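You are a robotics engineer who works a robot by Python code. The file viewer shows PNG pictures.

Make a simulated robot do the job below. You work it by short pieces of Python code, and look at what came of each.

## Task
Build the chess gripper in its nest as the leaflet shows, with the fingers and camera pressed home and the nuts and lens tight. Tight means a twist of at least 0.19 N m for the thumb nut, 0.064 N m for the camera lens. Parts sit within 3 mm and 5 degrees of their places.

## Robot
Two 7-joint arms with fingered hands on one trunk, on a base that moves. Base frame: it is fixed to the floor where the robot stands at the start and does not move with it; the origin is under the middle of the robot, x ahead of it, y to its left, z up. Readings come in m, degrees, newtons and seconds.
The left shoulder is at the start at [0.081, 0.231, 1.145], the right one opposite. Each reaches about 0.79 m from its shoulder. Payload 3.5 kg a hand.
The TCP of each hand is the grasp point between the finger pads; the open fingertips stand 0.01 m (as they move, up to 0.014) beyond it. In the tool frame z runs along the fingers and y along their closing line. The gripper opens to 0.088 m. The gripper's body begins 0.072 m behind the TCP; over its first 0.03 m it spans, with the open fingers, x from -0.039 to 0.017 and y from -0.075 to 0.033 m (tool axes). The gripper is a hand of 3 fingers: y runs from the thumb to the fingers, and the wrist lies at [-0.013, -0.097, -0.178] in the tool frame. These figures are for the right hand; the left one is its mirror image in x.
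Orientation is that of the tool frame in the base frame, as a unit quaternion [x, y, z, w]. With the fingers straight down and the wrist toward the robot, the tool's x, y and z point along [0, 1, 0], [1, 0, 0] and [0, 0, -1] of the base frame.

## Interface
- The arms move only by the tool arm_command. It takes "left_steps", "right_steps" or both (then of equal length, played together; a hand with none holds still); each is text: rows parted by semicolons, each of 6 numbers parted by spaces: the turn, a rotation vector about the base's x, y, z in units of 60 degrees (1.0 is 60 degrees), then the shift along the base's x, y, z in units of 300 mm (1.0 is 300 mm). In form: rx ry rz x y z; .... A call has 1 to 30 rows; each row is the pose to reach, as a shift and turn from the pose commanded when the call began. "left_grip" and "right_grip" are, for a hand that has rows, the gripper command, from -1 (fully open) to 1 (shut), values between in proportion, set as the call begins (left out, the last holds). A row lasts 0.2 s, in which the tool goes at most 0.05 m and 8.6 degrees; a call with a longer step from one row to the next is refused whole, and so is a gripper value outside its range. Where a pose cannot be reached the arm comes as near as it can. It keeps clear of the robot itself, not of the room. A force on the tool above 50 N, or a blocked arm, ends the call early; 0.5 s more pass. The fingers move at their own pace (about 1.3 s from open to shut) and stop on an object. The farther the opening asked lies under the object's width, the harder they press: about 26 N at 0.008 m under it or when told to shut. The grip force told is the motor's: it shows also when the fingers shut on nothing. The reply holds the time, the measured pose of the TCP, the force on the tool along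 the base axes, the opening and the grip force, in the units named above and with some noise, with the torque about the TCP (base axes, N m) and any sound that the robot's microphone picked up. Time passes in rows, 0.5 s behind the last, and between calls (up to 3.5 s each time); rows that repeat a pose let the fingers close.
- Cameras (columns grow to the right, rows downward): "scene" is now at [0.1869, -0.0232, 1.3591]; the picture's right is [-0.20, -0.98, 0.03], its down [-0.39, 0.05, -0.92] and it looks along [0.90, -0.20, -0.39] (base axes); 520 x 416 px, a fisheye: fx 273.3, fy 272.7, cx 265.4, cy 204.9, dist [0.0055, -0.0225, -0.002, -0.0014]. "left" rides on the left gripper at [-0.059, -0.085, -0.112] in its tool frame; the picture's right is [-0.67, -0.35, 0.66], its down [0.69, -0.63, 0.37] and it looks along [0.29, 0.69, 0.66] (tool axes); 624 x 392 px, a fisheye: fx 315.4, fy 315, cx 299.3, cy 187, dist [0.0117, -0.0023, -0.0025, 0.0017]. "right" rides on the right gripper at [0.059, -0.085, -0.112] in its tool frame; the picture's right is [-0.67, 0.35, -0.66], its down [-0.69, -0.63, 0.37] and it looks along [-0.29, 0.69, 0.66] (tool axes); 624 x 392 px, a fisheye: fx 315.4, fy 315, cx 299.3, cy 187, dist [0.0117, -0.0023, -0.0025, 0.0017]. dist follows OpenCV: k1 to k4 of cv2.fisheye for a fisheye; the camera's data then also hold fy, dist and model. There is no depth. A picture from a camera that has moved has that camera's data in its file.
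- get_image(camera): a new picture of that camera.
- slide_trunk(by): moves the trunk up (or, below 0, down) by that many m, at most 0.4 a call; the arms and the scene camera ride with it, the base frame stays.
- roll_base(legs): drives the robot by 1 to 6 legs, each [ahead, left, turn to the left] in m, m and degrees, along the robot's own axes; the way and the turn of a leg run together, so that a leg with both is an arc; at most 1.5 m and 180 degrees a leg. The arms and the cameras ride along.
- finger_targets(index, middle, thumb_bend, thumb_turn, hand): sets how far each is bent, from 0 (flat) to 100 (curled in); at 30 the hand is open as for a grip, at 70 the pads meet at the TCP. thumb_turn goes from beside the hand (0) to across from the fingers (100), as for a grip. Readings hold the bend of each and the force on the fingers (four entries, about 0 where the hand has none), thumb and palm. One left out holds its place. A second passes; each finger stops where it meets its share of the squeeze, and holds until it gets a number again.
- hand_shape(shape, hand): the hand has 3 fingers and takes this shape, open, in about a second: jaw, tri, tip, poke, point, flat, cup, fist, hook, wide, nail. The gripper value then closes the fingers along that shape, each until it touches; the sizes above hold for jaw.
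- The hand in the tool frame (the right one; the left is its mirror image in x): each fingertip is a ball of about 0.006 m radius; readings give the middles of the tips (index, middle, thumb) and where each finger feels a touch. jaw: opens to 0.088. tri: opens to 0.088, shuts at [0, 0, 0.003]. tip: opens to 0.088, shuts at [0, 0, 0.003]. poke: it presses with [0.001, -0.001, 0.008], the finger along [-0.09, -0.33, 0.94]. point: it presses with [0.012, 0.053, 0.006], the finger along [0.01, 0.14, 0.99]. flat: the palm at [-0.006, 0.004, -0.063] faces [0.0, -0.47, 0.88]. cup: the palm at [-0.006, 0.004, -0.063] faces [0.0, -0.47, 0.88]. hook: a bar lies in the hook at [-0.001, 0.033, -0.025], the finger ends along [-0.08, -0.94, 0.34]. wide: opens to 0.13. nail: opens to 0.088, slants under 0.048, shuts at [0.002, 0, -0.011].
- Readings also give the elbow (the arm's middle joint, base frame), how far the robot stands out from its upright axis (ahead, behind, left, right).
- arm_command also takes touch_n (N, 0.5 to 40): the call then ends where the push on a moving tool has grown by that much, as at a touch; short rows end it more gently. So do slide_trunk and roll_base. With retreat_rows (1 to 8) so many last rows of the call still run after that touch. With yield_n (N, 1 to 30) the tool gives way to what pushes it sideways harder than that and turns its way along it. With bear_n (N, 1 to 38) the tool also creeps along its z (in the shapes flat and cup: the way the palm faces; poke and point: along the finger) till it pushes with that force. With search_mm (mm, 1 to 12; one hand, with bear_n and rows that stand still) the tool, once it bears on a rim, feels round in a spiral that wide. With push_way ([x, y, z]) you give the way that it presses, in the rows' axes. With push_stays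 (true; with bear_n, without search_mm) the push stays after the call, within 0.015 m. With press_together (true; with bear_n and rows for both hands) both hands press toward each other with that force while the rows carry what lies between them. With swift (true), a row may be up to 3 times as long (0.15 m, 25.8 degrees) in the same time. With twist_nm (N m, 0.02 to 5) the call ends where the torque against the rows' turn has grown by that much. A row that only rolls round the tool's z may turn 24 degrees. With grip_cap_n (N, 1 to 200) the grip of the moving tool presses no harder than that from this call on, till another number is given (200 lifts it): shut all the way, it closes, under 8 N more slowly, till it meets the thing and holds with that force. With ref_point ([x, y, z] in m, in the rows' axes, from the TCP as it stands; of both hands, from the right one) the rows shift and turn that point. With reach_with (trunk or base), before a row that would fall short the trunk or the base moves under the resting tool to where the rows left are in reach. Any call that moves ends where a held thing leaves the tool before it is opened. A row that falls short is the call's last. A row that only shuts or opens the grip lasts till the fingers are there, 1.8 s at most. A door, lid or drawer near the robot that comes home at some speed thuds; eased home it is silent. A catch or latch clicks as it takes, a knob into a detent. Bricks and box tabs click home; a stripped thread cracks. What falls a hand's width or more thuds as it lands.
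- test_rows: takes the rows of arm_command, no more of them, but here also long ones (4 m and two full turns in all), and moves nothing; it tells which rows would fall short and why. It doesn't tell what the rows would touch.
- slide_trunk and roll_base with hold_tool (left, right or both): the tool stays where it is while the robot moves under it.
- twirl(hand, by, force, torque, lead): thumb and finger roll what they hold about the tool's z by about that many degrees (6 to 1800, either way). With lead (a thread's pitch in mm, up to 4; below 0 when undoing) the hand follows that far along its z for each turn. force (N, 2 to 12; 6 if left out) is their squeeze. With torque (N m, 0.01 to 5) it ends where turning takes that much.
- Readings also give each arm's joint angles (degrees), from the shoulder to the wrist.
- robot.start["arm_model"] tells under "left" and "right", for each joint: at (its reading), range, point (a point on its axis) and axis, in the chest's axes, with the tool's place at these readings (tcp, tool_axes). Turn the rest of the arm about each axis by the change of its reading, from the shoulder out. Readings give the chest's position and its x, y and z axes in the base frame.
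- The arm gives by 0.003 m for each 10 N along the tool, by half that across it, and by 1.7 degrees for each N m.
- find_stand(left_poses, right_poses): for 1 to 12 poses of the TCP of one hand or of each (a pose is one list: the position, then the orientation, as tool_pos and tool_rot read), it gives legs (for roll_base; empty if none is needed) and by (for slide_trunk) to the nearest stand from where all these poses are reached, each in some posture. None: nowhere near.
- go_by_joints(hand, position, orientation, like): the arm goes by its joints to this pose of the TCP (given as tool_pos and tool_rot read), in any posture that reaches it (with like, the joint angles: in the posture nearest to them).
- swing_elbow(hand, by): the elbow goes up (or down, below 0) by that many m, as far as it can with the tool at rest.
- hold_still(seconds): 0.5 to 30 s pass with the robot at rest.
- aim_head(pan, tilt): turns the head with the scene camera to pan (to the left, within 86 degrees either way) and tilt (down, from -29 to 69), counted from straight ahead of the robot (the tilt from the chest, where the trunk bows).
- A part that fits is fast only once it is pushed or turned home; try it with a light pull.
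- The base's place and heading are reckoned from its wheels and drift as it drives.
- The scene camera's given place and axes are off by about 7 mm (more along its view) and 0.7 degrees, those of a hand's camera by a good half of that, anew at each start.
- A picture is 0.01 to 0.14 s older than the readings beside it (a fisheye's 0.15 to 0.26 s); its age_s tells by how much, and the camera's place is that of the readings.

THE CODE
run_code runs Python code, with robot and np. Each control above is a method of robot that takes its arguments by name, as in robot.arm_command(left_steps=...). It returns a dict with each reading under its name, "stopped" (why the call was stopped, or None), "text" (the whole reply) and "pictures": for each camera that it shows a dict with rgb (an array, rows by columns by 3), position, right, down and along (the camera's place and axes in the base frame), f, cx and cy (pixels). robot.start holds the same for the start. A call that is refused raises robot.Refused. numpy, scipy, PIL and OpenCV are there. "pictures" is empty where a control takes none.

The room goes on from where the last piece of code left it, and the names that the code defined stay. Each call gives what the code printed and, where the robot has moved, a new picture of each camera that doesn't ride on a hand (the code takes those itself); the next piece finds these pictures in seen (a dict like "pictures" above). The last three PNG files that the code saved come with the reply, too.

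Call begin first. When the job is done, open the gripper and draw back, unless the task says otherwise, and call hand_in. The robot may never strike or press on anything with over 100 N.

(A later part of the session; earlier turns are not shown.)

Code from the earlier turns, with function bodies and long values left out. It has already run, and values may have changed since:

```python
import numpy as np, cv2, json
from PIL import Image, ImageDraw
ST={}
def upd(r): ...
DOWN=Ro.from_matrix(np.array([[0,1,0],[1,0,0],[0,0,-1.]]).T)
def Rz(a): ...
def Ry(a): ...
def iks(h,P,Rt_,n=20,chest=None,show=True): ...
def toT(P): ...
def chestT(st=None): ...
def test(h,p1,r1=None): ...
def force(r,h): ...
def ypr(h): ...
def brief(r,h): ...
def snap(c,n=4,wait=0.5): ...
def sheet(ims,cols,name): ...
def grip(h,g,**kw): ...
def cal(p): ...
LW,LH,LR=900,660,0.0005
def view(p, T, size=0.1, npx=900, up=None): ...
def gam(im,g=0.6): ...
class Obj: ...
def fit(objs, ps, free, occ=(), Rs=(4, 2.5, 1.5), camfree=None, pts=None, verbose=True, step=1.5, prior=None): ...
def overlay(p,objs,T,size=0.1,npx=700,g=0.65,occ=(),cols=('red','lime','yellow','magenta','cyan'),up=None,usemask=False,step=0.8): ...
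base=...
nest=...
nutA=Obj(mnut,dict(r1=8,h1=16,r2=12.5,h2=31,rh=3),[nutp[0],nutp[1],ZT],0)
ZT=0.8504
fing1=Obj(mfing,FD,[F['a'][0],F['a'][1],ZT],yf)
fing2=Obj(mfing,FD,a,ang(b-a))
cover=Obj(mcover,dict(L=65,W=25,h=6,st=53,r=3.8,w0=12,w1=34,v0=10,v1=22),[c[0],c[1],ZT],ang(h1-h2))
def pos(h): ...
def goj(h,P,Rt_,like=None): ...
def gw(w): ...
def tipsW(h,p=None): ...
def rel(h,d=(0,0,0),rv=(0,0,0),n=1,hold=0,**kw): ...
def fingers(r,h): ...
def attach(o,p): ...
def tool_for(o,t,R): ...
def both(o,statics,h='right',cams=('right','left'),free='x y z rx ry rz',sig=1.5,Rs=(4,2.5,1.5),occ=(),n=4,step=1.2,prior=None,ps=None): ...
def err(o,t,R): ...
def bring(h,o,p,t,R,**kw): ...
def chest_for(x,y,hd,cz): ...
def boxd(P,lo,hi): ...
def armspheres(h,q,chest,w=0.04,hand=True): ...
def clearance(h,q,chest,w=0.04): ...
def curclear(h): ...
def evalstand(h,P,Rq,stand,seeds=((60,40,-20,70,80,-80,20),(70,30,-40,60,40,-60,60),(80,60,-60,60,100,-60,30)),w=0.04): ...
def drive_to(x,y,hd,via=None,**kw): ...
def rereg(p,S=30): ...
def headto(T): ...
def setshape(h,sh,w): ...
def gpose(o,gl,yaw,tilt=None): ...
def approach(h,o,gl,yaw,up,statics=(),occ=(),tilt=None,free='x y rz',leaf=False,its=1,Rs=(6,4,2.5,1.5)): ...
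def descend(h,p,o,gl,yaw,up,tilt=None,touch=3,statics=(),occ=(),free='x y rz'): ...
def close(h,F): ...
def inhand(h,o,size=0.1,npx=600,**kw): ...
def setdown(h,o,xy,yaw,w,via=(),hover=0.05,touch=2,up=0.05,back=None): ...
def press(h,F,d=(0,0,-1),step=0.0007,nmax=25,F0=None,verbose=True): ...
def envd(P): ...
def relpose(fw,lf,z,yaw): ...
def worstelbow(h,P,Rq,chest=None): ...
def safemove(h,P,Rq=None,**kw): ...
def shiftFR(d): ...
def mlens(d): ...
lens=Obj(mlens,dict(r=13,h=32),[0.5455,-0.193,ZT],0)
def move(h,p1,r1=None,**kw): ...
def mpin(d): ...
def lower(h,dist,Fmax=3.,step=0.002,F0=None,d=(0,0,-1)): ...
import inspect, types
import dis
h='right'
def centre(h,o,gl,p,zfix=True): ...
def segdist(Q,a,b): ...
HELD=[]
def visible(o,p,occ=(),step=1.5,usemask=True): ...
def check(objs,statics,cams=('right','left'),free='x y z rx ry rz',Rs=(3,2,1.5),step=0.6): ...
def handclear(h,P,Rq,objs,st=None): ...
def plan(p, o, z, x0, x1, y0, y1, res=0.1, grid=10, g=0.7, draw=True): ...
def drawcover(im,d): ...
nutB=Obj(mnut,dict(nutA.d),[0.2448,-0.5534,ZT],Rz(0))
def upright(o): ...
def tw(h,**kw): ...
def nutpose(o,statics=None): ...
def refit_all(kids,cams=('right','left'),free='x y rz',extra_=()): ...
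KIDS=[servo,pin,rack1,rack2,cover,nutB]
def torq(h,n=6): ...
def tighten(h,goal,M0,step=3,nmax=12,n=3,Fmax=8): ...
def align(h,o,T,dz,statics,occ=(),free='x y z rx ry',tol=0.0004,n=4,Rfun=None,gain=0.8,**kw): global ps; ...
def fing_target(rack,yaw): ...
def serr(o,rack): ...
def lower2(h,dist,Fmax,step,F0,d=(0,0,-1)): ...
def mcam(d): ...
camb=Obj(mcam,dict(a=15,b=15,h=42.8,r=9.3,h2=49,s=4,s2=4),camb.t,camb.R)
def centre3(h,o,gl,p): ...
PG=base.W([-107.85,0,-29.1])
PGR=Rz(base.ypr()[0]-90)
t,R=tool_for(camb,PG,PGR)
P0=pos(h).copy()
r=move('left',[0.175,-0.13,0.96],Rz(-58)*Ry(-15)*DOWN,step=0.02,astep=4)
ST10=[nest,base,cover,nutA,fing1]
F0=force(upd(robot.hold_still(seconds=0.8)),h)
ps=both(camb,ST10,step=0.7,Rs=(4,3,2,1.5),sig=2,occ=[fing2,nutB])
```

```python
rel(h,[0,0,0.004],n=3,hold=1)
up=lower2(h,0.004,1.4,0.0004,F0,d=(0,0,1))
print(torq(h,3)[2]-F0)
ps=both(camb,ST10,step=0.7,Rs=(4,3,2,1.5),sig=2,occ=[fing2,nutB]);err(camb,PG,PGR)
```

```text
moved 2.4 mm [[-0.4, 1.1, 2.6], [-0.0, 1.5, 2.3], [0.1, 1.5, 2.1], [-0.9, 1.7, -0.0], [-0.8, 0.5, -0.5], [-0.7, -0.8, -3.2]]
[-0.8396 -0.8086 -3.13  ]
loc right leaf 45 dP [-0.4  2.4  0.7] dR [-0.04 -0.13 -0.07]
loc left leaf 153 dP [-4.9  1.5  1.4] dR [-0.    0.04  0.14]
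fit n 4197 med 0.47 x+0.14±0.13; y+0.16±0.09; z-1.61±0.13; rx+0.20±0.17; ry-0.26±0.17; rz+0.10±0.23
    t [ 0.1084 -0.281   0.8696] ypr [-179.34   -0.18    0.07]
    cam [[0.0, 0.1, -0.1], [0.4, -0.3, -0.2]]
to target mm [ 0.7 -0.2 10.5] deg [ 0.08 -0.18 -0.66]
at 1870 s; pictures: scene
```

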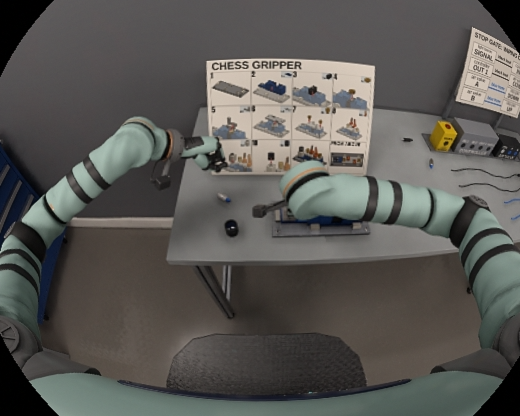

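```python
dn=lower2(h,0.004,4,0.0006,F0)
rel(h,[0,0,0.0012],n=1,hold=1)
r=grip(h,gw(0.05),grip_cap_n=200);brief(r,h);HELD[:]=[]
r=rel(h,[0,0.004,0.05],n=10,touch_n=4);brief(r,h)
if camb not in KIDS: KIDS.append(camb)
ps=refit_all(KIDS)
ps=check([camb],ST10);print(base.L(camb.t),base.L(camb.W([0,0,50.4])))
sheet([overlay(p,[camb,base],PG+[0,0,0.012],size=0.10,npx=700,step=0.7,usemask=True,occ=[cover,nutA,nest]) for p in ps],2,'a.png')
move('left',[0.10,-0.02,1.02],Rz(-50)*Ry(-15)*DOWN,step=0.02,astep=4,quiet=True)
move('left',[0.03,0.08,1.04],Rz(-35)*Ry(-15)*DOWN,step=0.02,astep=4,quiet=True)
move(h,[0.10,-0.22,0.98],Rz(10)*DOWN,step=0.015,astep=4,quiet=True)
setshape(h,'tip',0.046)
lens.t=np.array([0.083,-0.152,ZT]);lens.R=Rz(0)
move(h,[0.083,-0.152,0.925],Rz(45)*DOWN,step=0.015,astep=4,quiet=True)
p=cal(snap(h,8));fit(lens,[p],'x y',Rs=(14,10,6,4,2.5,1.5),step=0.6)
sheet([overlay(p,[lens],lens.W([0,0,14]),size=0.06,npx=800,step=0.8,usemask=True),gam(view(p,lens.W([0,0,14]),0.06,800),0.4)],2,'b.png')
```

```text
moved 2.9 mm [[-1.3, -1.0, -1.2], [-1.9, -1.0, -0.9], [-1.5, -1.4, 1.3], [-0.6, -1.3, 1.7], [-1.0, -0.9, 4.2]]
r t 1875.6 pos [ 0.1112 -0.2801  0.8995] ypr [0.4 0.8 0.1] F [ 0.1 -0.4  0.8] M [-0.   -0.01 -0.02] w 0.0488 ff 0.1 q [57, 35, -65, 112, 60, -107, 115] stop None
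    > stops so far: 1
r t 1878.0 pos [ 0.1117 -0.278   0.9505] ypr [0.4 0.8 0.1] F [-0.1  0.   0.2] M [-0.02 -0.   -0.02] w 0.0488 ff 0.0 q [62, 36, -61, 115, 71, -115, 119] stop None
    > stops so far: 1
loc right leaf 82 dP [-0.5  0.5  0.1] dR [-0.09 -0.19 -0.05]
loc left leaf 151 dP [-5.   1.5  1.2] dR [-0.02  0.    0.15]
fit n 2811 med 0.45 x+0.19±0.13; y+0.69±0.09; rz-0.02±0.09
    t [ 0.1093 -0.3884  0.9092] ypr [-90.03   0.     0.  ]
    cam [[-0.2, -0.1, -0.4], [0.4, 0.0, -0.4]]
base in nest [ 0.24  0.49 48.65] [-0.37  0.    0.  ]
loc right leaf 82 dP [-0.5  0.5  0. ] dR [-0.09 -0.19 -0.05]
loc left leaf 152 dP [-4.8  1.4  1.1] dR [-0.04 -0.01  0.14]
fit n 7164 med 0.45 x-0.05±0.11; y-0.52±0.10; z-0.50±0.13; rx+0.02±0.14; ry+0.31±0.15; rz-0.75±0.23
    t [ 0.1086 -0.2808  0.8691] ypr [179.88  -0.49   0.05]
    cam [[-0.1, -0.0, -0.2], [0.5, -0.1, -0.3]]
[-107.5504   -0.7676  -40.0728] [-107.5926   -0.3324   10.3253]
fit n 197 med 0.32 x-3.43±0.12; y+1.30±0.08
    t [ 0.0796 -0.1507  0.8504] ypr [0. 0. 0.]
at 1892 s; pictures: scene, a.png, b.png
```

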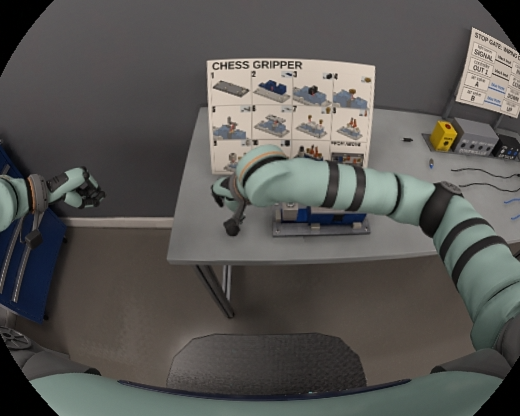

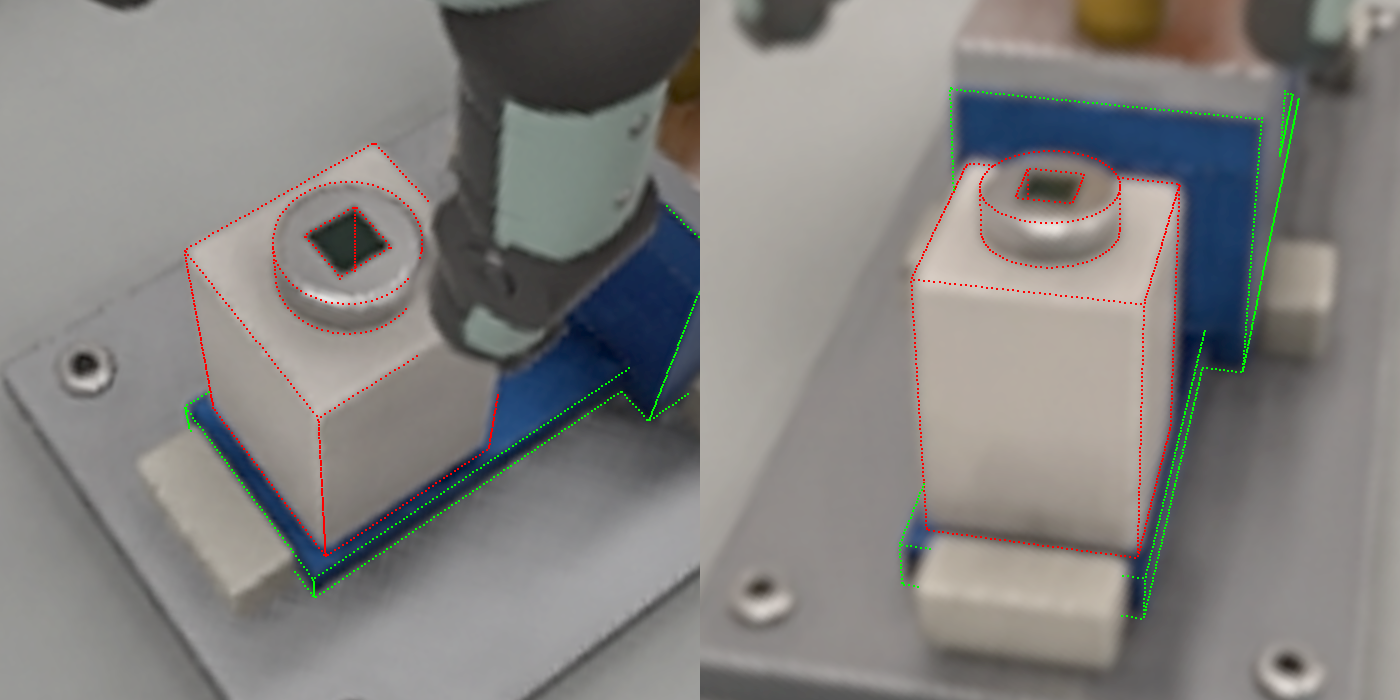

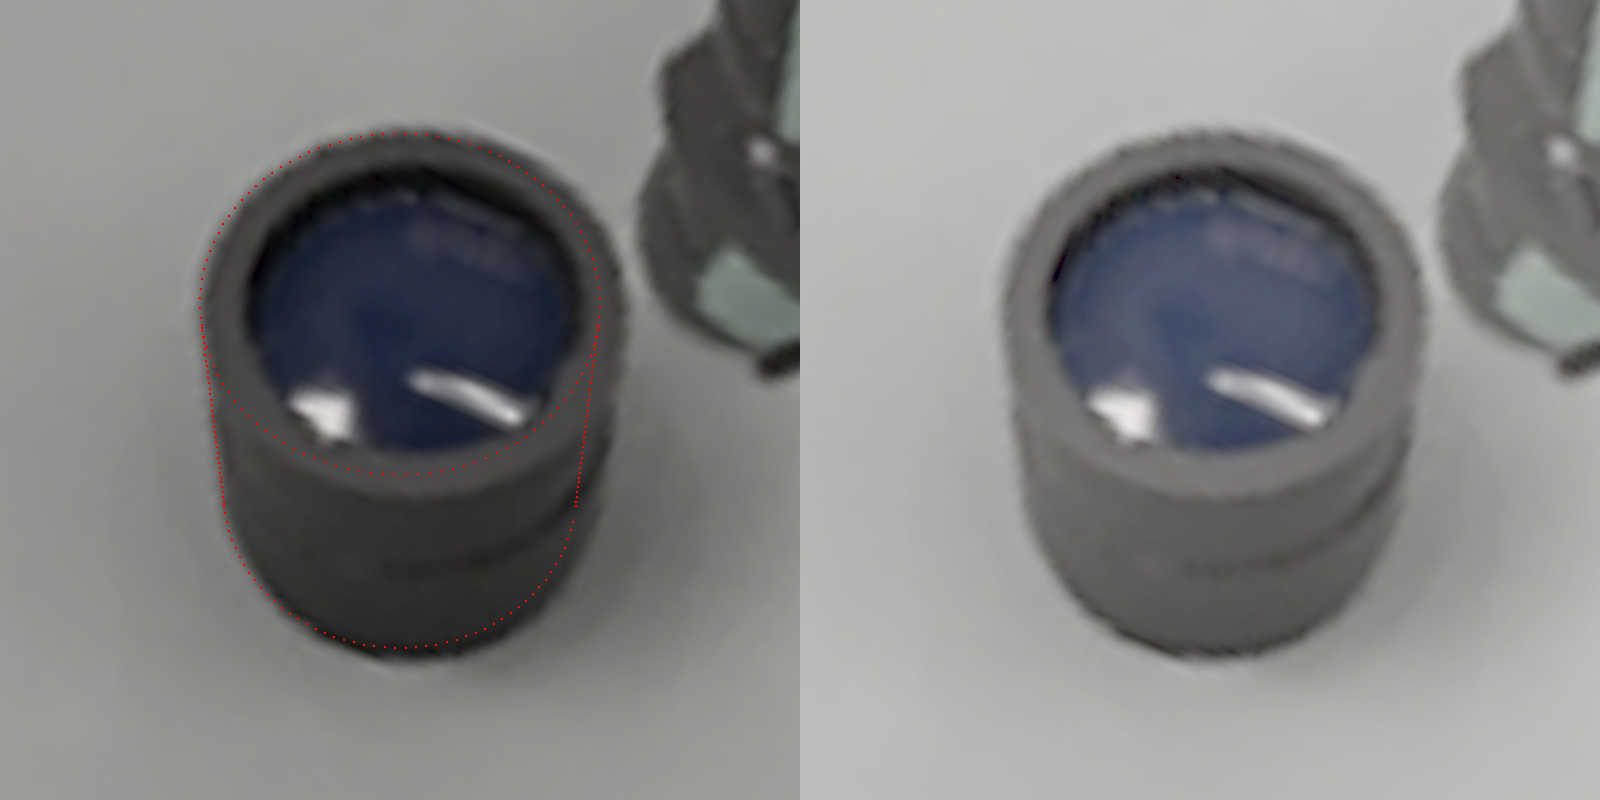

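```python
def mlens(d): return [('cyl',0,0,d['r'],0,d['h']),('-cyl',0,0,d['ri'],d['h']-20,d['h']+.01)]
lens=Obj(mlens,dict(r=14.9,h=28.6,ri=11.8),lens.t+[-0.0002,-0.001,0],Rz(0))
pa=p;fit(lens,[pa],'x y r ri',Rs=(4,3,2,1.5),step=0.6)
r=rel(h,[-0.035,-0.035,-0.028],n=8,hold=1);pb=cal(snap(h,10))
qs=fit(lens,[pa,pb],'x y r ri h',Rs=(5,4,3,2,1.5),step=0.5,camfree=(0.001,0.1))
ims=[overlay(q,[lens],lens.W([0,0,14]),size=0.05,npx=700,step=0.8,usemask=True) for q in qs]
im=gam(view(qs[1],lens.W([0,0,14]),0.05,700),0.4);v=view(qs[1],lens.W([0,0,14]),0.05,700);d=ImageDraw.Draw(im);c=qs[1]['position']-lens.t;c[2]=0;c/=np.linalg.norm(c)
for z in range(0,30,4):
    u=v.P2(lens.t+c*lens.d['r']/1000+[0,0,z/1000]);d.line([u[0]-6,u[1],u[0]+6,u[1]],fill='red');d.text((u[0]+8,u[1]-5),str(z),fill='yellow')
sheet(ims+[im],3,'a.png')
```

```text
fit n 424 med 0.22 x+0.04±0.06; y-0.01±0.05; r=14.9±0.1; ri=11.9±0.1
    t [ 0.0794 -0.1517  0.8504] ypr [0. 0. 0.]
fit n 850 med 0.2 x-0.03±0.88; y-0.15±0.76; r=14.9±0.1; ri=11.9±0.1; h=28.4±0.2
    t [ 0.0794 -0.1519  0.8504] ypr [0. 0. 0.]
    cam [[-0.0, -0.1, 0.1], [0.0, 0.1, -0.1]]
at 1895 s; pictures: scene
```

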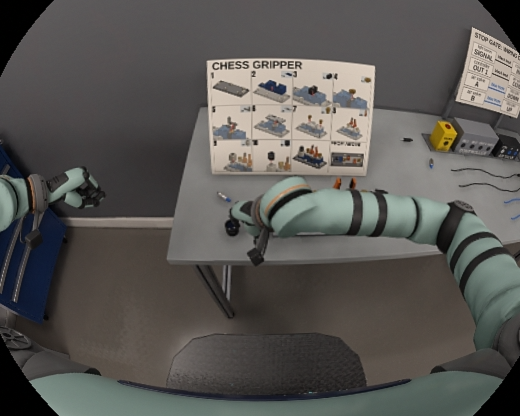

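```python
sheet([ims[1],im],2,'c.png')
```

```text
at 1895 s; pictures: c.png
```

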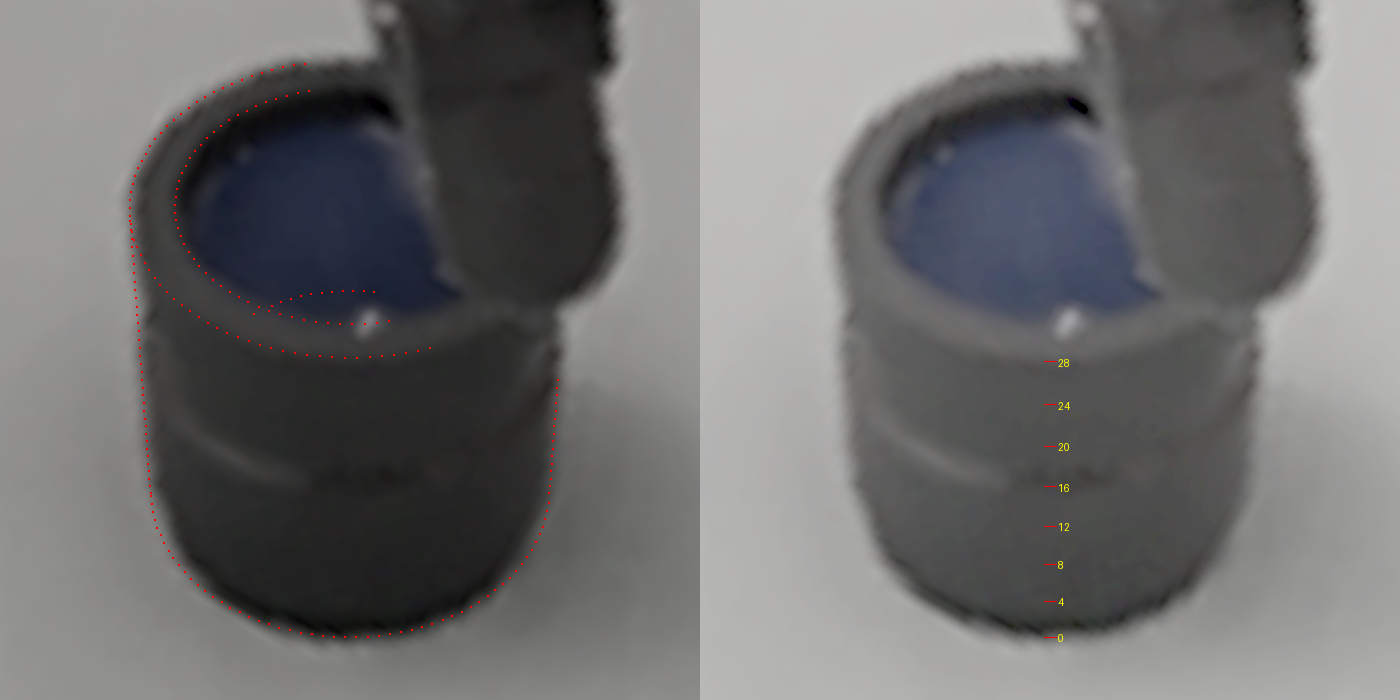

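```python
rel(h,[0,0,0.02],n=4)
gz=[0,0,12.5]
p=approach(h,lens,gz,45,0.04,free='x y')
p=descend(h,p,lens,gz,45,0.028,touch=4,free='x y')
centre(h,lens,gz,p)
p=cal(snap(h));fit(lens,[p],'x y',Rs=(4,3,2,1.5),step=0.6);T_=lens.L(tipsW(h,p));print('tips in part frame',np.round(T_,1).tolist())
if np.linalg.norm((T_[0]+T_[2])[:2]/2)>0.9:
    centre(h,lens,gz,p);p=cal(snap(h));fit(lens,[p],'x y',Rs=(4,3,2,1.5),step=0.6);print('tips in part frame',np.round(lens.L(tipsW(h,p)),1).tolist())
attach(lens,p)
a=overlay(p,[lens],lens.W([0,0,14]),size=0.07,npx=700,step=0.8,usemask=True)
grip(h,gw(0.035));r=close(h,8);HELD[:]=[('right',lens)]
r=rel(h,[0,0,0.008],n=4,hold=2);brief(r,h);fingers(r,h)
p=inhand(h,lens,free='x y z rx ry');upd(robot.hold_still(seconds=2));p=inhand(h,lens,free='x y z rx ry')
print('tips in part frame',np.round(lens.L(tipsW(h,p)),1).tolist())
sheet([a,overlay(p,[lens],lens.W([0,0,14]),size=0.07,npx=700,step=0.8,usemask=True)],2,'a.png')
```

```text
fit n 284 med 0.2 x+0.10±0.06; y+1.38±0.06
    t [ 0.0795 -0.1505  0.8504] ypr [0. 0. 0.]
fit n 154 med 0.7 x-0.16±0.13; y+0.09±0.10
    t [ 0.0793 -0.1504  0.8504] ypr [0. 0. 0.]
r t 1900.2 pos [ 0.0763 -0.1453  0.8683] ypr [45.1  0.   0.1] F [ 0.   0.1 -0.4] M [-0.    0.02  0.04] w 0.046 ff 0.0 q [58, 22, -68, 99, 54, -75, 64] stop None
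    > stops so far: 1
fit n 124 med 0.33 x+1.99±0.11; y-0.85±0.10
    t [ 0.0813 -0.1512  0.8504] ypr [0. 0. 0.]
tips in part frame [[17.7, 24.8, 15.3], [1.0, -2.5, 57.4], [-23.3, -17.8, 15.3]]
centre by mm [ 2.8 -3.5 -2.8]
fit n 173 med 0.26 x-2.17±0.08; y+0.04±0.08
    t [ 0.0791 -0.1512  0.8504] ypr [0. 0. 0.]
tips in part frame [[21.2, 21.1, 12.7], [4.5, -6.2, 54.8], [-19.8, -21.5, 12.7]]
r t 1904.4 pos [ 0.0804 -0.1498  0.8644] ypr [45.1  0.   0.1] F [ 0.1 -0.  -0. ] M [-0.01 -0.02  0.  ] w 0.0234 ff 8.0 q [58, 22, -68, 98, 53, -74, 63] stop None
    > right_touch: [[0.0004, 0.0136, 0.0034], -, [0.0007, -0.0152, 0.0015]]
    > stops so far: 1
   fingers [6.6, 0.1, 0.0, 0.1, 6.9, 0.0] [[-0.0001, 0.0169, 0.0037], [-0.007, -0.0033, -0.0472], [-0.0004, -0.0202, 0.0021]] [59.0, 99.0, 58.0, 100.0]
r t 1905.7 pos [ 0.0809 -0.1505  0.8728] ypr [45.1  0.   0.1] F [ 0.3 -0.4 -0.4] M [-0.01  0.    0.01] w 0.0237 ff 8.2 q [58, 22, -68, 99, 55, -75, 63] stop None
    > right_touch: [[0.0012, 0.0137, 0.0042], -, [0.0006, -0.0147, 0.0019]]
    > stops so far: 1
   fingers [6.6, 0.0, 0.0, 0.0, 6.8, 0.0] [[-0.0001, 0.0169, 0.0037], [-0.0063, -0.0024, -0.0492], [0.0005, -0.0191, 0.0028]] [59.0, 100.0, 58.0, 100.0]
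fit n 178 med 0.21 x+0.17±0.51; y+1.03±0.31; z+1.95±0.66; rx-0.86±0.45; ry-1.63±0.41
    t [ 0.0799 -0.1499  0.8582] ypr [ 0.01 -1.63 -0.89]
   moved in hand mm [ 0.6  0.8 -1.9] deg [-0.5 -1.8  0. ]
fit n 177 med 0.21 x-0.20±0.50; y-0.15±0.30; z+0.31±0.64; rx-0.11±0.46; ry-0.14±0.40
    t [ 0.0797 -0.15    0.8585] ypr [ 0.01 -1.76 -0.99]
   moved in hand mm [ 0.  -0.3 -0.3] deg [-0.  -0.2 -0. ]
tips in part frame [[13.7, 11.3, 9.3], [6.1, -7.7, 62.2], [-12.1, -13.9, 10.6]]
at 1909 s; pictures: scene, a.png
```

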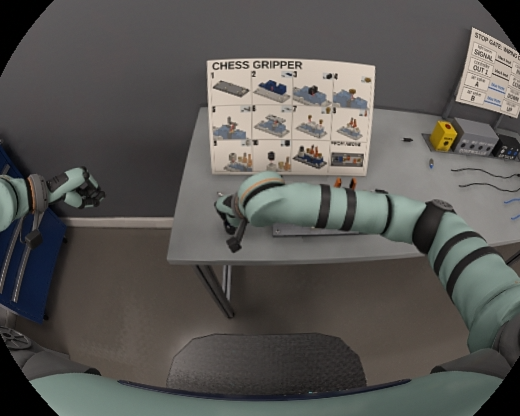

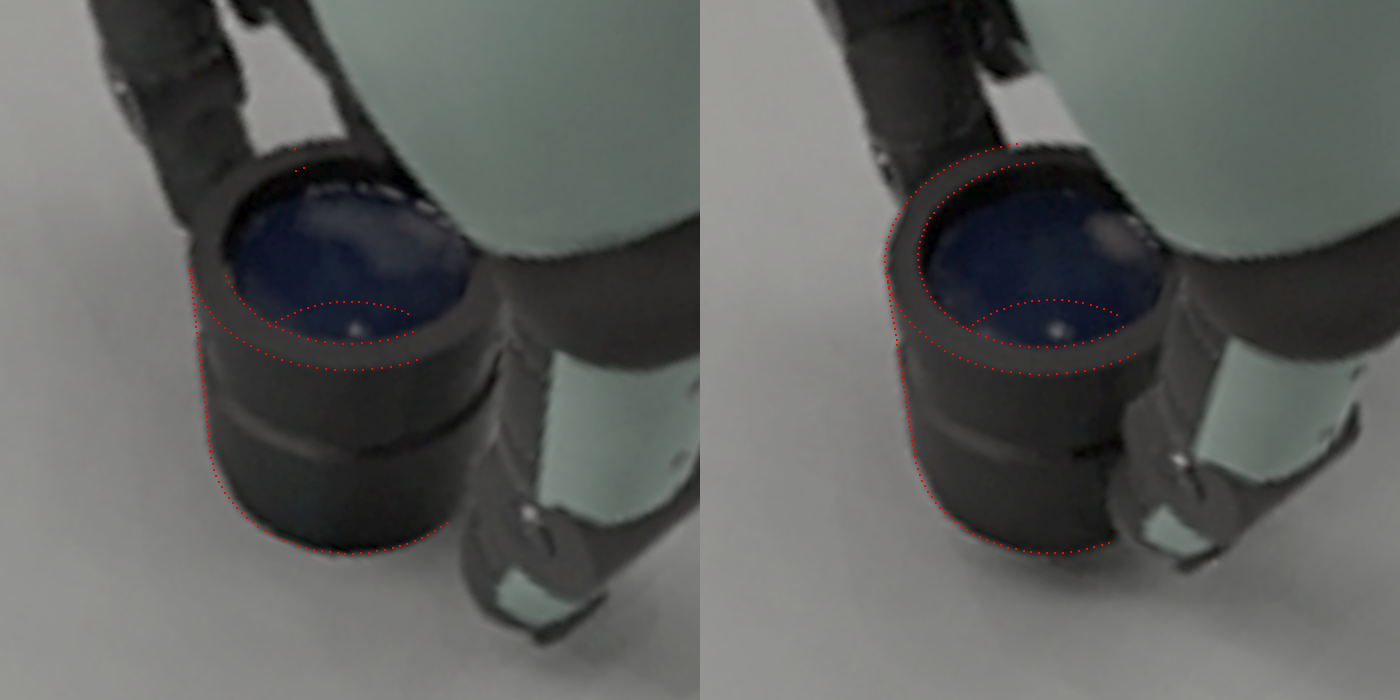

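```python
LT=camb.W([0,0,50.4]);LR=Rz(-20)
t,R=tool_for(lens,LT,LR);print(t,R.as_euler('ZYX',degrees=True),test(h,t-[0,0,0.007],R),handclear(h,t-[0,0,0.007],R,[nutA,fing1,cover]))
P0=pos(h).copy()
move(h,[P0[0],P0[1],0.96],None,step=0.012,quiet=True)
move(h,[t[0],t[1]+0.002,0.965],R,step=0.012,astep=3,quiet=True)
r=move(h,t+[0,0,0.010],R,step=0.008,touch_n=4);fingers(r,h)
move('left',[0.10,-0.02,1.02],Rz(-50)*Ry(-15)*DOWN,step=0.02,astep=4,quiet=True)
r=move('left',[0.175,-0.13,0.965],Rz(-58)*Ry(-15)*DOWN,step=0.02,astep=4,quiet=True)
ST11=[nest,base,cover,nutA,camb]
ps=both(lens,ST11,step=0.7,Rs=(5,4,3,2,1.5),sig=2,occ=[fing1,fing2,nutB],free='x y z rx ry');err(lens,LT,upright(lens))
sheet([overlay(p,[lens,camb],LT+[0,0,0.008],size=0.09,npx=800,step=0.7,usemask=True,occ=[cover,nutA]) for p in ps],2,'a.png')
```

```text
[ 0.1105 -0.2821  0.9327] [ 115.2101   -1.8801 -179.4768] every row is in reach [np.float64(27.4), np.float64(43.5), np.float64(26.7)]
r t 1914.9 pos [ 0.1096 -0.2815  0.9438] ypr [25.1  0.5  1.9] F [-0.2 -0.6 -0.8] M [ 0.01 -0.01 -0.01] w 0.0237 ff 7.9 q [58, 44, -59, 117, 65, -88, 82] stop None
    > right_touch: [[0.0008, 0.0137, 0.0025], -, [0.0008, -0.0149, 0.0026]]
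    > stops so far: 1
   err mm [-0.8  0.6  1.1] deg 0.16
   fingers [6.5, 0.0, 0.0, 0.0, 6.6, 0.0] [[-0.0001, 0.0169, 0.0037], [-0.0063, -0.0024, -0.0492], [0.0005, -0.0191, 0.0028]] [59.0, 100.0, 58.0, 100.0]
NOT MOVED: [ 0.175 -0.13   0.965] left hand would fall short: row 1, 2, 3, 4, 5 (row 1: joint 1, 5 at its end (1 is at the shoulder); short by 0.009 m and 1.0 degrees; another posture of the arm reaches the last pose; with reach_with the robot looks for a place from which the rows are in reach)
Traceback (most recent call last):
  File "code205", line 9, in <module>
    r=move('left',[0.175,-0.13,0.965],Rz(-58)*Ry(-15)*DOWN,step=0.02,astep=4,quiet=True)
  File "code88", line 7, in move
    return _move1(h,p1,r1,**kw)
  File "code31", line 6, in move
    if 'every row' not in t: print('NOT MOVED:',np.round(p1,3),t); raise Short()
                                                                   ^^^^^^^^^^^^^
Short
at 1917 s; pictures: scene
```

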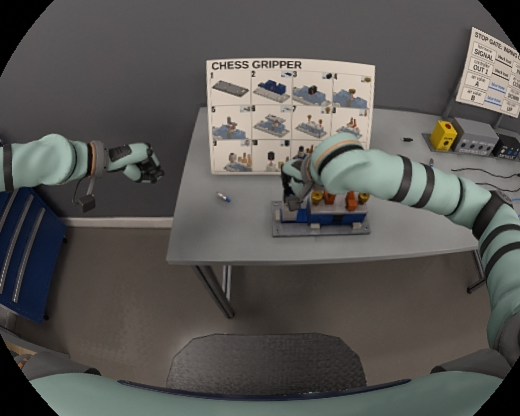

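```python
print(ST['left_joint angles'],toT(ST['left_elbow']),pos('left'),ypr('left'),curclear('left'))
for P in ([0.03,0.08,1.06],[0.0,0.12,1.08],[0.05,0.15,1.08]):
    print(P,test('left',P,Rz(-35)*Ry(-15)*DOWN))
iks('left',np.array([0.03,0.10,1.07]),Rz(-35)*Ry(-15)*DOWN)
```

```text
[-67.1, 132.4, 53.7, 116.9, 137.0, -6.3, -35.6] [-0.1756  0.2477  1.3257] [ 0.0992 -0.0201  1.0204] [-49.8 -14.7   0.4] [(0.201, 'rib', 'knuckle'), (0.208, 'leaf', 'knuckle'), (0.23, 'table', 'palm')]
[0.03, 0.08, 1.06] every row is in reach
[0.0, 0.12, 1.08] every row is in reach
[0.05, 0.15, 1.08] every row is in reach
14 [-29.  89.  33. 130. 107. -44.   6.] [-0.3352  0.3166  1.2154]
13 [-25.  86.  31. 131. 107. -48.   8.] [-0.3346  0.3168  1.2007]
13 [-21.  83.  29. 131. 107. -52.   9.] [-0.3334  0.3162  1.1848]
12 [-11.  73.  27. 132. 107. -67.  14.] [-0.3238  0.3073  1.1272]
12 [ -5.  65.  27. 132. 107. -78.  18.] [-0.3111  0.2934  1.0857]
12 [ -2.  60.  27. 132. 108. -85.  19.] [-0.3021  0.2831  1.064 ]
11 [   9.   43.   31.  133.  113. -111.   27.] [-0.2586  0.2309  0.9977]
11 [   9.   42.   32.  133.  113. -114.   28.] [-0.254   0.2253  0.9931]
11 [   9.  135.  -31.  133. -125.  -15. -121.] [-0.2854  0.2375  1.4088]
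11 [ 12. 133. -33. 133.  40.  13.  58.] [-0.2901  0.2443  1.4017]
at 1917 s; pictures: scene
```

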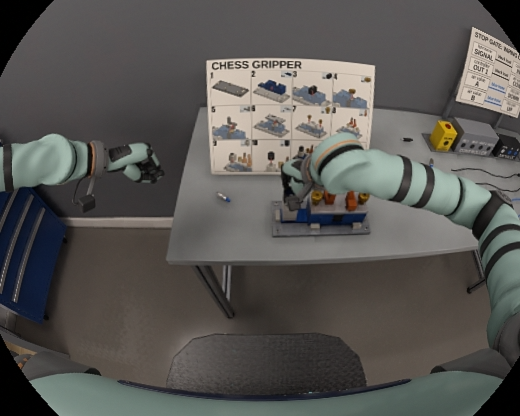

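```python
r=upd(robot.swing_elbow(hand='left',by=-0.25));brief(r,'left');print(toT(ST['left_elbow']),pos('right'))
r=move('left',[0.175,-0.13,0.965],Rz(-58)*Ry(-15)*DOWN,step=0.02,astep=4)
ST11=[nest,base,cover,nutA,camb]
ps=both(lens,ST11,step=0.7,Rs=(5,4,3,2,1.5),sig=2,occ=[fing1,fing2,nutB],free='x y z rx ry');err(lens,LT,upright(lens))
sheet([overlay(p,[lens,camb],LT+[0,0,0.008],size=0.09,npx=800,step=0.7,usemask=True,occ=[cover,nutA]) for p in ps],2,'a.png')
```

```text
l t 1917.3 pos [ 0.0995 -0.0201  1.0203] ypr [-49.6 -14.7   0.2] F [-0.1  0.5 -0.9] M [-0.   -0.04 -0.01] w 0.0002 ff 0.1 q [-67, 132, 53, 116, 137, -6, -35] stop None
    > left hand out of reach, approached as far as the arm can: row 1
    > right_touch: [[0.0011, 0.0146, 0.0036], -, [0.0016, -0.0151, 0.0019]]
    > stops so far: 1
[-0.1756  0.2477  1.3257] [ 0.1101 -0.2819  0.9438]
NOT MOVED: [ 0.175 -0.13   0.965] left hand would fall short: row 1, 2, 3, 4, 5 (row 1: joint 1, 5 at its end (1 is at the shoulder); short by 0.009 m and 1.0 degrees; another posture of the arm reaches the last pose; with reach_with the robot looks for a place from which the rows are in reach)
Traceback (most recent call last):
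  File "code207", line 3, in <module>
    r=move('left',[0.175,-0.13,0.965],Rz(-58)*Ry(-15)*DOWN,step=0.02,astep=4)
  File "code88", line 7, in move
    return _move1(h,p1,r1,**kw)
  File "code31", line 6, in move
    if 'every row' not in t: print('NOT MOVED:',np.round(p1,3),t); raise Short()
                                                                   ^^^^^^^^^^^^^
Short
at 1917 s; pictures: scene
```

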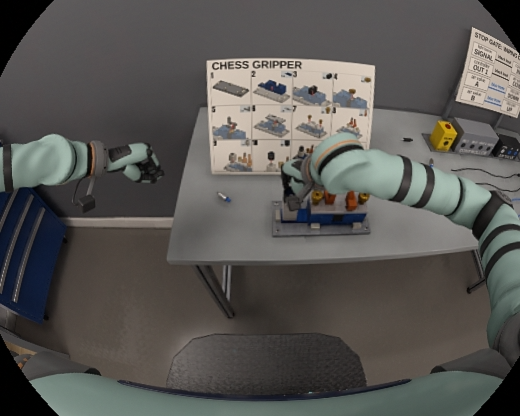

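```python
PL,RL=np.array([0.05,0.15,1.10]),Rz(-35)*Ry(-15)*DOWN
r=move('left',PL,RL,step=0.02,astep=4)
r=goj('left',PL,RL,like=[20,45,10,125,105,-105,25]);print(toT(ST['left_elbow']),pos('right'),chestT()[0])
r=move('left',[0.13,-0.02,1.02],Rz(-50)*Ry(-15)*DOWN,step=0.02,astep=4)
r=move('left',[0.175,-0.13,0.965],Rz(-58)*Ry(-15)*DOWN,step=0.02,astep=4)
ST11=[nest,base,cover,nutA,camb]
ps=both(lens,ST11,step=0.7,Rs=(5,4,3,2,1.5),sig=2,occ=[fing1,fing2,nutB],free='x y z rx ry');err(lens,LT,upright(lens))
sheet([overlay(p,[lens,camb],LT+[0,0,0.008],size=0.09,npx=800,step=0.7,usemask=True,occ=[cover,nutA]) for p in ps],2,'a.png')
```

```text
l t 1919.9 pos [0.0495 0.1488 1.0977] ypr [-35.2 -15.2  -0.2] F [-0.3  1.2 -0.6] M [0.02 0.03 0.  ] w 0.0002 ff 0.0 q [-45, 94, 49, 117, 130, -43, -15] stop None
    > right_touch: [[0.0013, 0.0142, 0.0031], -, [0.0009, -0.015, 0.0019]]
    > stops so far: 1
   err mm [-0.5 -1.2 -2.3] deg 0.41
l t 1921.4 pos [0.0497 0.1503 1.1036] ypr [-34.9 -15.   -0.1] F [0.2 0.  0. ] M [0.04 0.08 0.  ] w 0.0002 ff 0.2 q [-20, 83, 35, 119, 122, -60, -1] stop None
    > right_touch: [[0.0005, 0.014, 0.0034], -, [0.0013, -0.0146, 0.0038]]
    > stops so far: 1
[-0.3323  0.3172  1.1875] [ 0.1087 -0.2823  0.9469] [-0.3473 -0.2255  1.2063]
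l t 1924.4 pos [ 0.1281 -0.019   1.0163] ypr [-50.2 -14.8   0. ] F [-0.3  0.2  0.4] M [0.   0.01 0.01] w 0.0002 ff 0.1 q [34, 70, -27, 116, 97, -54, 7] stop None
    > right_touch: [[0.0012, 0.0142, 0.0031], -, [0.001, -0.0142, 0.0019]]
    > stops so far: 1
   err mm [-1.9  1.  -3.7] deg 0.29
l t 1926.9 pos [ 0.1772 -0.1307  0.9638] ypr [-57.9 -15.2  -0.2] F [ 0.1 -0.1 -0.2] M [0.01 0.01 0.  ] w 0.0002 ff 0.0 q [46, 48, -39, 101, 89, -57, 3] stop None
    > right_touch: [[0.0007, 0.0135, 0.0024], -, [0.0014, -0.0147, 0.0017]]
    > stops so far: 1
   err mm [ 2.2 -0.7 -1.2] deg 0.27
Traceback (most recent call last):
  File "code53", line 7, in both
    ps=[locate(p,statics,occ=allo,st=0.002) for p in ps];follow(o,ps[0])
        ~~~~~~^^^^^^^^^^^^^^^^^^^^^^^^^^^^^
  File "code45", line 14, in locate
    xu=leafobs(p,S=14) if leaf else (np.zeros((0,3)),np.zeros((0,2)))
       ~~~~~~~^^^^^^^^
  File "code26", line 37, in leafobs
    g,m,res=rectleaf(p); g=cv2.GaussianBlur(g,(0,0),1.6)
            ~~~~~~~~^^^
  File "code26", line 21, in rectleaf
    g=cv2.cvtColor(warp(p,LO,LEX*LR,LEY*LR,LW,LH),cv2.COLOR_RGB2GRAY).astype(np.float32)
                             ~~~^~~
TypeError: unsupported operand type(s) for *: 'float' and 'scipy.spatial.transform._rotation.Rotation'
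at 1927 s; pictures: scene
```

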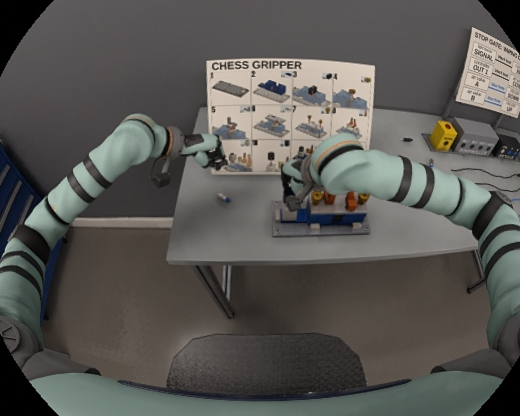

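```python
import linecache
src=linecache.getlines('code26')
print(''.join(l for l in src if 'LR' in l));print(LW,LH)
import builtins
mine={'LT','PL','RL','NB','NR','NA','CT','CR','PG','PGR','PT','PR','SK','F0','M0','G','Rg','P0','Gc','Gp','Rp','gl','gn','gf','gc','gz','cv','rk','r2','pa','pb','a','b','c','d','e','v','im','ims','up','dn','m','t','R','loc','b0','s0','q','pts','src','align','check','plan','centre','tw','torq','upright'}
for k,fn in list(globals().items()):
    if isinstance(fn,types.FunctionType) and fn.__module__==gw.__module__:
        used={i.argval for i in dis.get_instructions(fn) if i.opname=='LOAD_GLOBAL'}
        if used&mine: print(k,used&mine)
```

```text
LW,LH,LR=900,660,0.0005
    g=cv2.cvtColor(warp(p,LO,LEX*LR,LEY*LR,LW,LH),cv2.COLOR_RGB2GRAY).astype(np.float32)
    q=dict(p);q['rgb']=p.get('mask',handmask(p)); m=warp(q,LO,LEX*LR,LEY*LR,LW,LH,cv2.INTER_NEAREST)>0
    gx,gy=np.meshgrid(np.arange(LW),np.arange(LH)); P=LO+gx[...,None]*LEX*LR+gy[...,None]*LEY*LR
        X.append(LO+x*LEX*LR+y*LEY*LR); U.append(proj(p,LO+(x+a-S+dx)*LEX*LR+(y+b-S+dy)*LEY*LR))

900 660
stepT {'P0'}
nutpose {'check'}
tighten {'torq'}
align {'upright'}
fing_target {'SK'}
serr {'SK'}
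at 1927 s; pictures: none, as the robot has not moved
```

```python
LR=0.0005
ps=both(lens,ST11,step=0.7,Rs=(5,4,3,2,1.5),sig=2,occ=[fing1,fing2,nutB],free='x y z rx ry');err(lens,LT,upright(lens))
sheet([overlay(p,[lens,camb],LT+[0,0,0.008],size=0.09,npx=800,step=0.7,usemask=True,occ=[cover,nutA]) for p in ps],2,'a.png')
```

```text
loc right leaf 55 dP [-0.6  2.  -1.3] dR [-0.04 -0.24 -0.03]
loc left leaf 149 dP [-4.1  0.2  1. ] dR [-0.03 -0.02  0.16]
fit n 5199 med 0.46 x-0.86±0.15; y+0.19±0.15; z+0.77±0.14; rx-0.60±0.37; ry-0.12±0.36
    t [ 0.1064 -0.2793  0.9309] ypr [-20.27  -0.46  -0.55]
    cam [[-0.0, 0.1, -0.1], [0.2, 0.0, -0.2]]
to target mm [  2.6  -1.5 -11.4] deg [0.67 0.24 0.  ]
at 1928 s; pictures: scene, a.png
```

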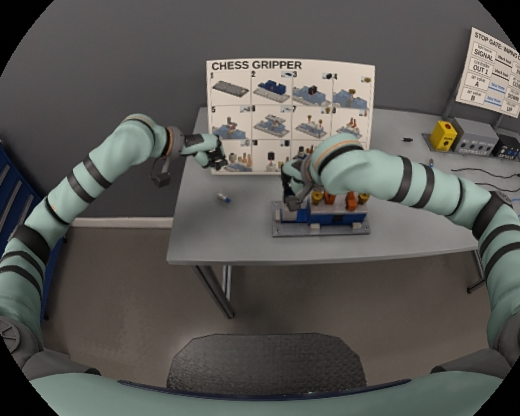

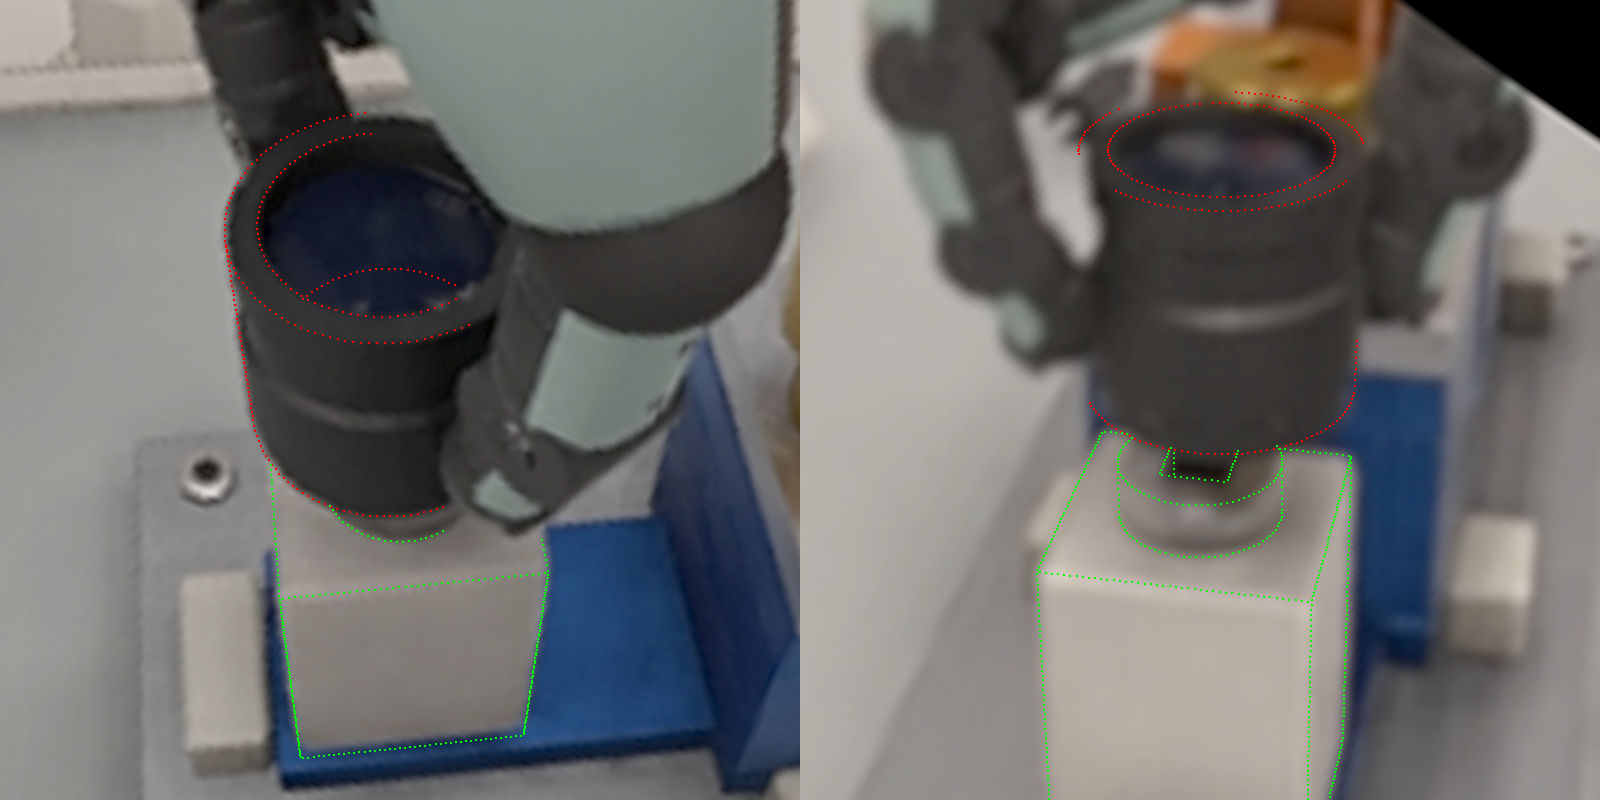

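```python
OCC=[fing1,fing2,nutB]
align(h,lens,LT,0.0025,ST11,occ=OCC,sig=2,tol=0.00045,gain=0.6)
F0=force(upd(robot.hold_still(seconds=0.8)),h)
dn=lower2(h,0.011,2.2,0.0007,F0);fingers(ST,h)
ps=both(lens,ST11,step=0.7,Rs=(4,3,2,1.5),sig=2,occ=OCC,free='x y z rx ry');err(lens,LT,upright(lens))
sheet([overlay(p,[lens,camb],LT+[0,0,0.004],size=0.08,npx=800,step=0.7,usemask=True,occ=[cover,nutA]) for p in ps],2,'a.png')
```

```text
loc right leaf 56 dP [-0.1  2.9 -0.3] dR [ 0.07 -0.19 -0.07]
loc left leaf 149 dP [-4.1  0.2  1. ] dR [-0.03 -0.02  0.16]
fit n 4757 med 0.47 x+0.09±0.19; y+0.05±0.15; z-0.18±0.18; rx+0.04±0.37; ry-0.04±0.39
    t [ 0.1083 -0.2796  0.9216] ypr [-20.27  -0.     0.41]
    cam [[-0.1, 0.1, -0.1], [0.1, 0.0, -0.4]]
to target mm [ 0.7 -1.2 -2. ] deg [-0.38  0.14 -0.  ]
loc right leaf 56 dP [-0.2  2.8 -0.7] dR [ 0.04 -0.15 -0.15]
loc left leaf 149 dP [-4.1  0.2  1. ] dR [-0.03 -0.03  0.16]
fit n 4917 med 0.48 x+0.10±0.19; y+0.12±0.16; z-0.40±0.17; rx+0.11±0.40; ry+0.28±0.39
    t [ 0.1095 -0.2802  0.9216] ypr [-20.28   0.3    0.4 ]
    cam [[-0.0, 0.1, -0.1], [0.1, 0.0, -0.3]]
to target mm [-0.5 -0.6 -2.1] deg [-0.48 -0.14  0.  ]
loc right leaf 56 dP [ 0.3  1.8 -0.8] dR [ 0.01 -0.19 -0.06]
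loc left leaf 149 dP [-4.1  0.3  1. ] dR [-0.03 -0.02  0.16]
fit n 4942 med 0.48 x-0.16±0.19; y-0.10±0.16; z+0.22±0.16; rx-0.31±0.39; ry-0.09±0.39
    t [ 0.1088 -0.2805  0.9226] ypr [-20.27   0.15   0.16]
    cam [[-0.0, 0.1, -0.1], [0.1, 0.0, -0.3]]
to target mm [ 0.2 -0.3 -3. ] deg [-0.2  -0.08 -0.  ]
moved 7.6 mm [[0.0, -0.3, -0.3], [0.0, -0.3, -0.1], [0.3, -0.0, -0.1], [0.7, 0.1, 0.1], [0.2, 0.2, 1.0], [0.7, -0.2, 0.2], [0.8, -0.5, -0.0], [1.0, -0.8, -0.1], [-0.1, -0.9, 0.8], [-0.2, -1.6, 1.4], [1.2, -1.8, 3.5]]
   fingers [7.9, 0.0, 0.1, 0.0, 7.0, 0.0] [[0.0003, 0.0173, 0.0036], [-0.0063, -0.0024, -0.0492], [0.0002, -0.019, 0.0022]] [59.0, 100.0, 59.0, 100.0]
loc right leaf 56 dP [-0.3  2.  -1.4] dR [ 0.01  0.04 -0.17]
loc left leaf 149 dP [-4.   0.2  0.9] dR [-0.04 -0.03  0.14]
fit n 4711 med 0.46 x+0.96±0.15; y-0.49±0.15; z+0.11±0.15; rx-1.08±0.37; ry-0.72±0.36
    t [ 0.11   -0.2814  0.9164] ypr [-20.27  -0.95  -0.53]
    cam [[-0.0, 0.1, -0.0], [0.3, 0.1, -0.3]]
to target mm [-1.   0.6  3.2] deg [0.83 0.71 0.  ]
at 1941 s; pictures: scene, a.png
```

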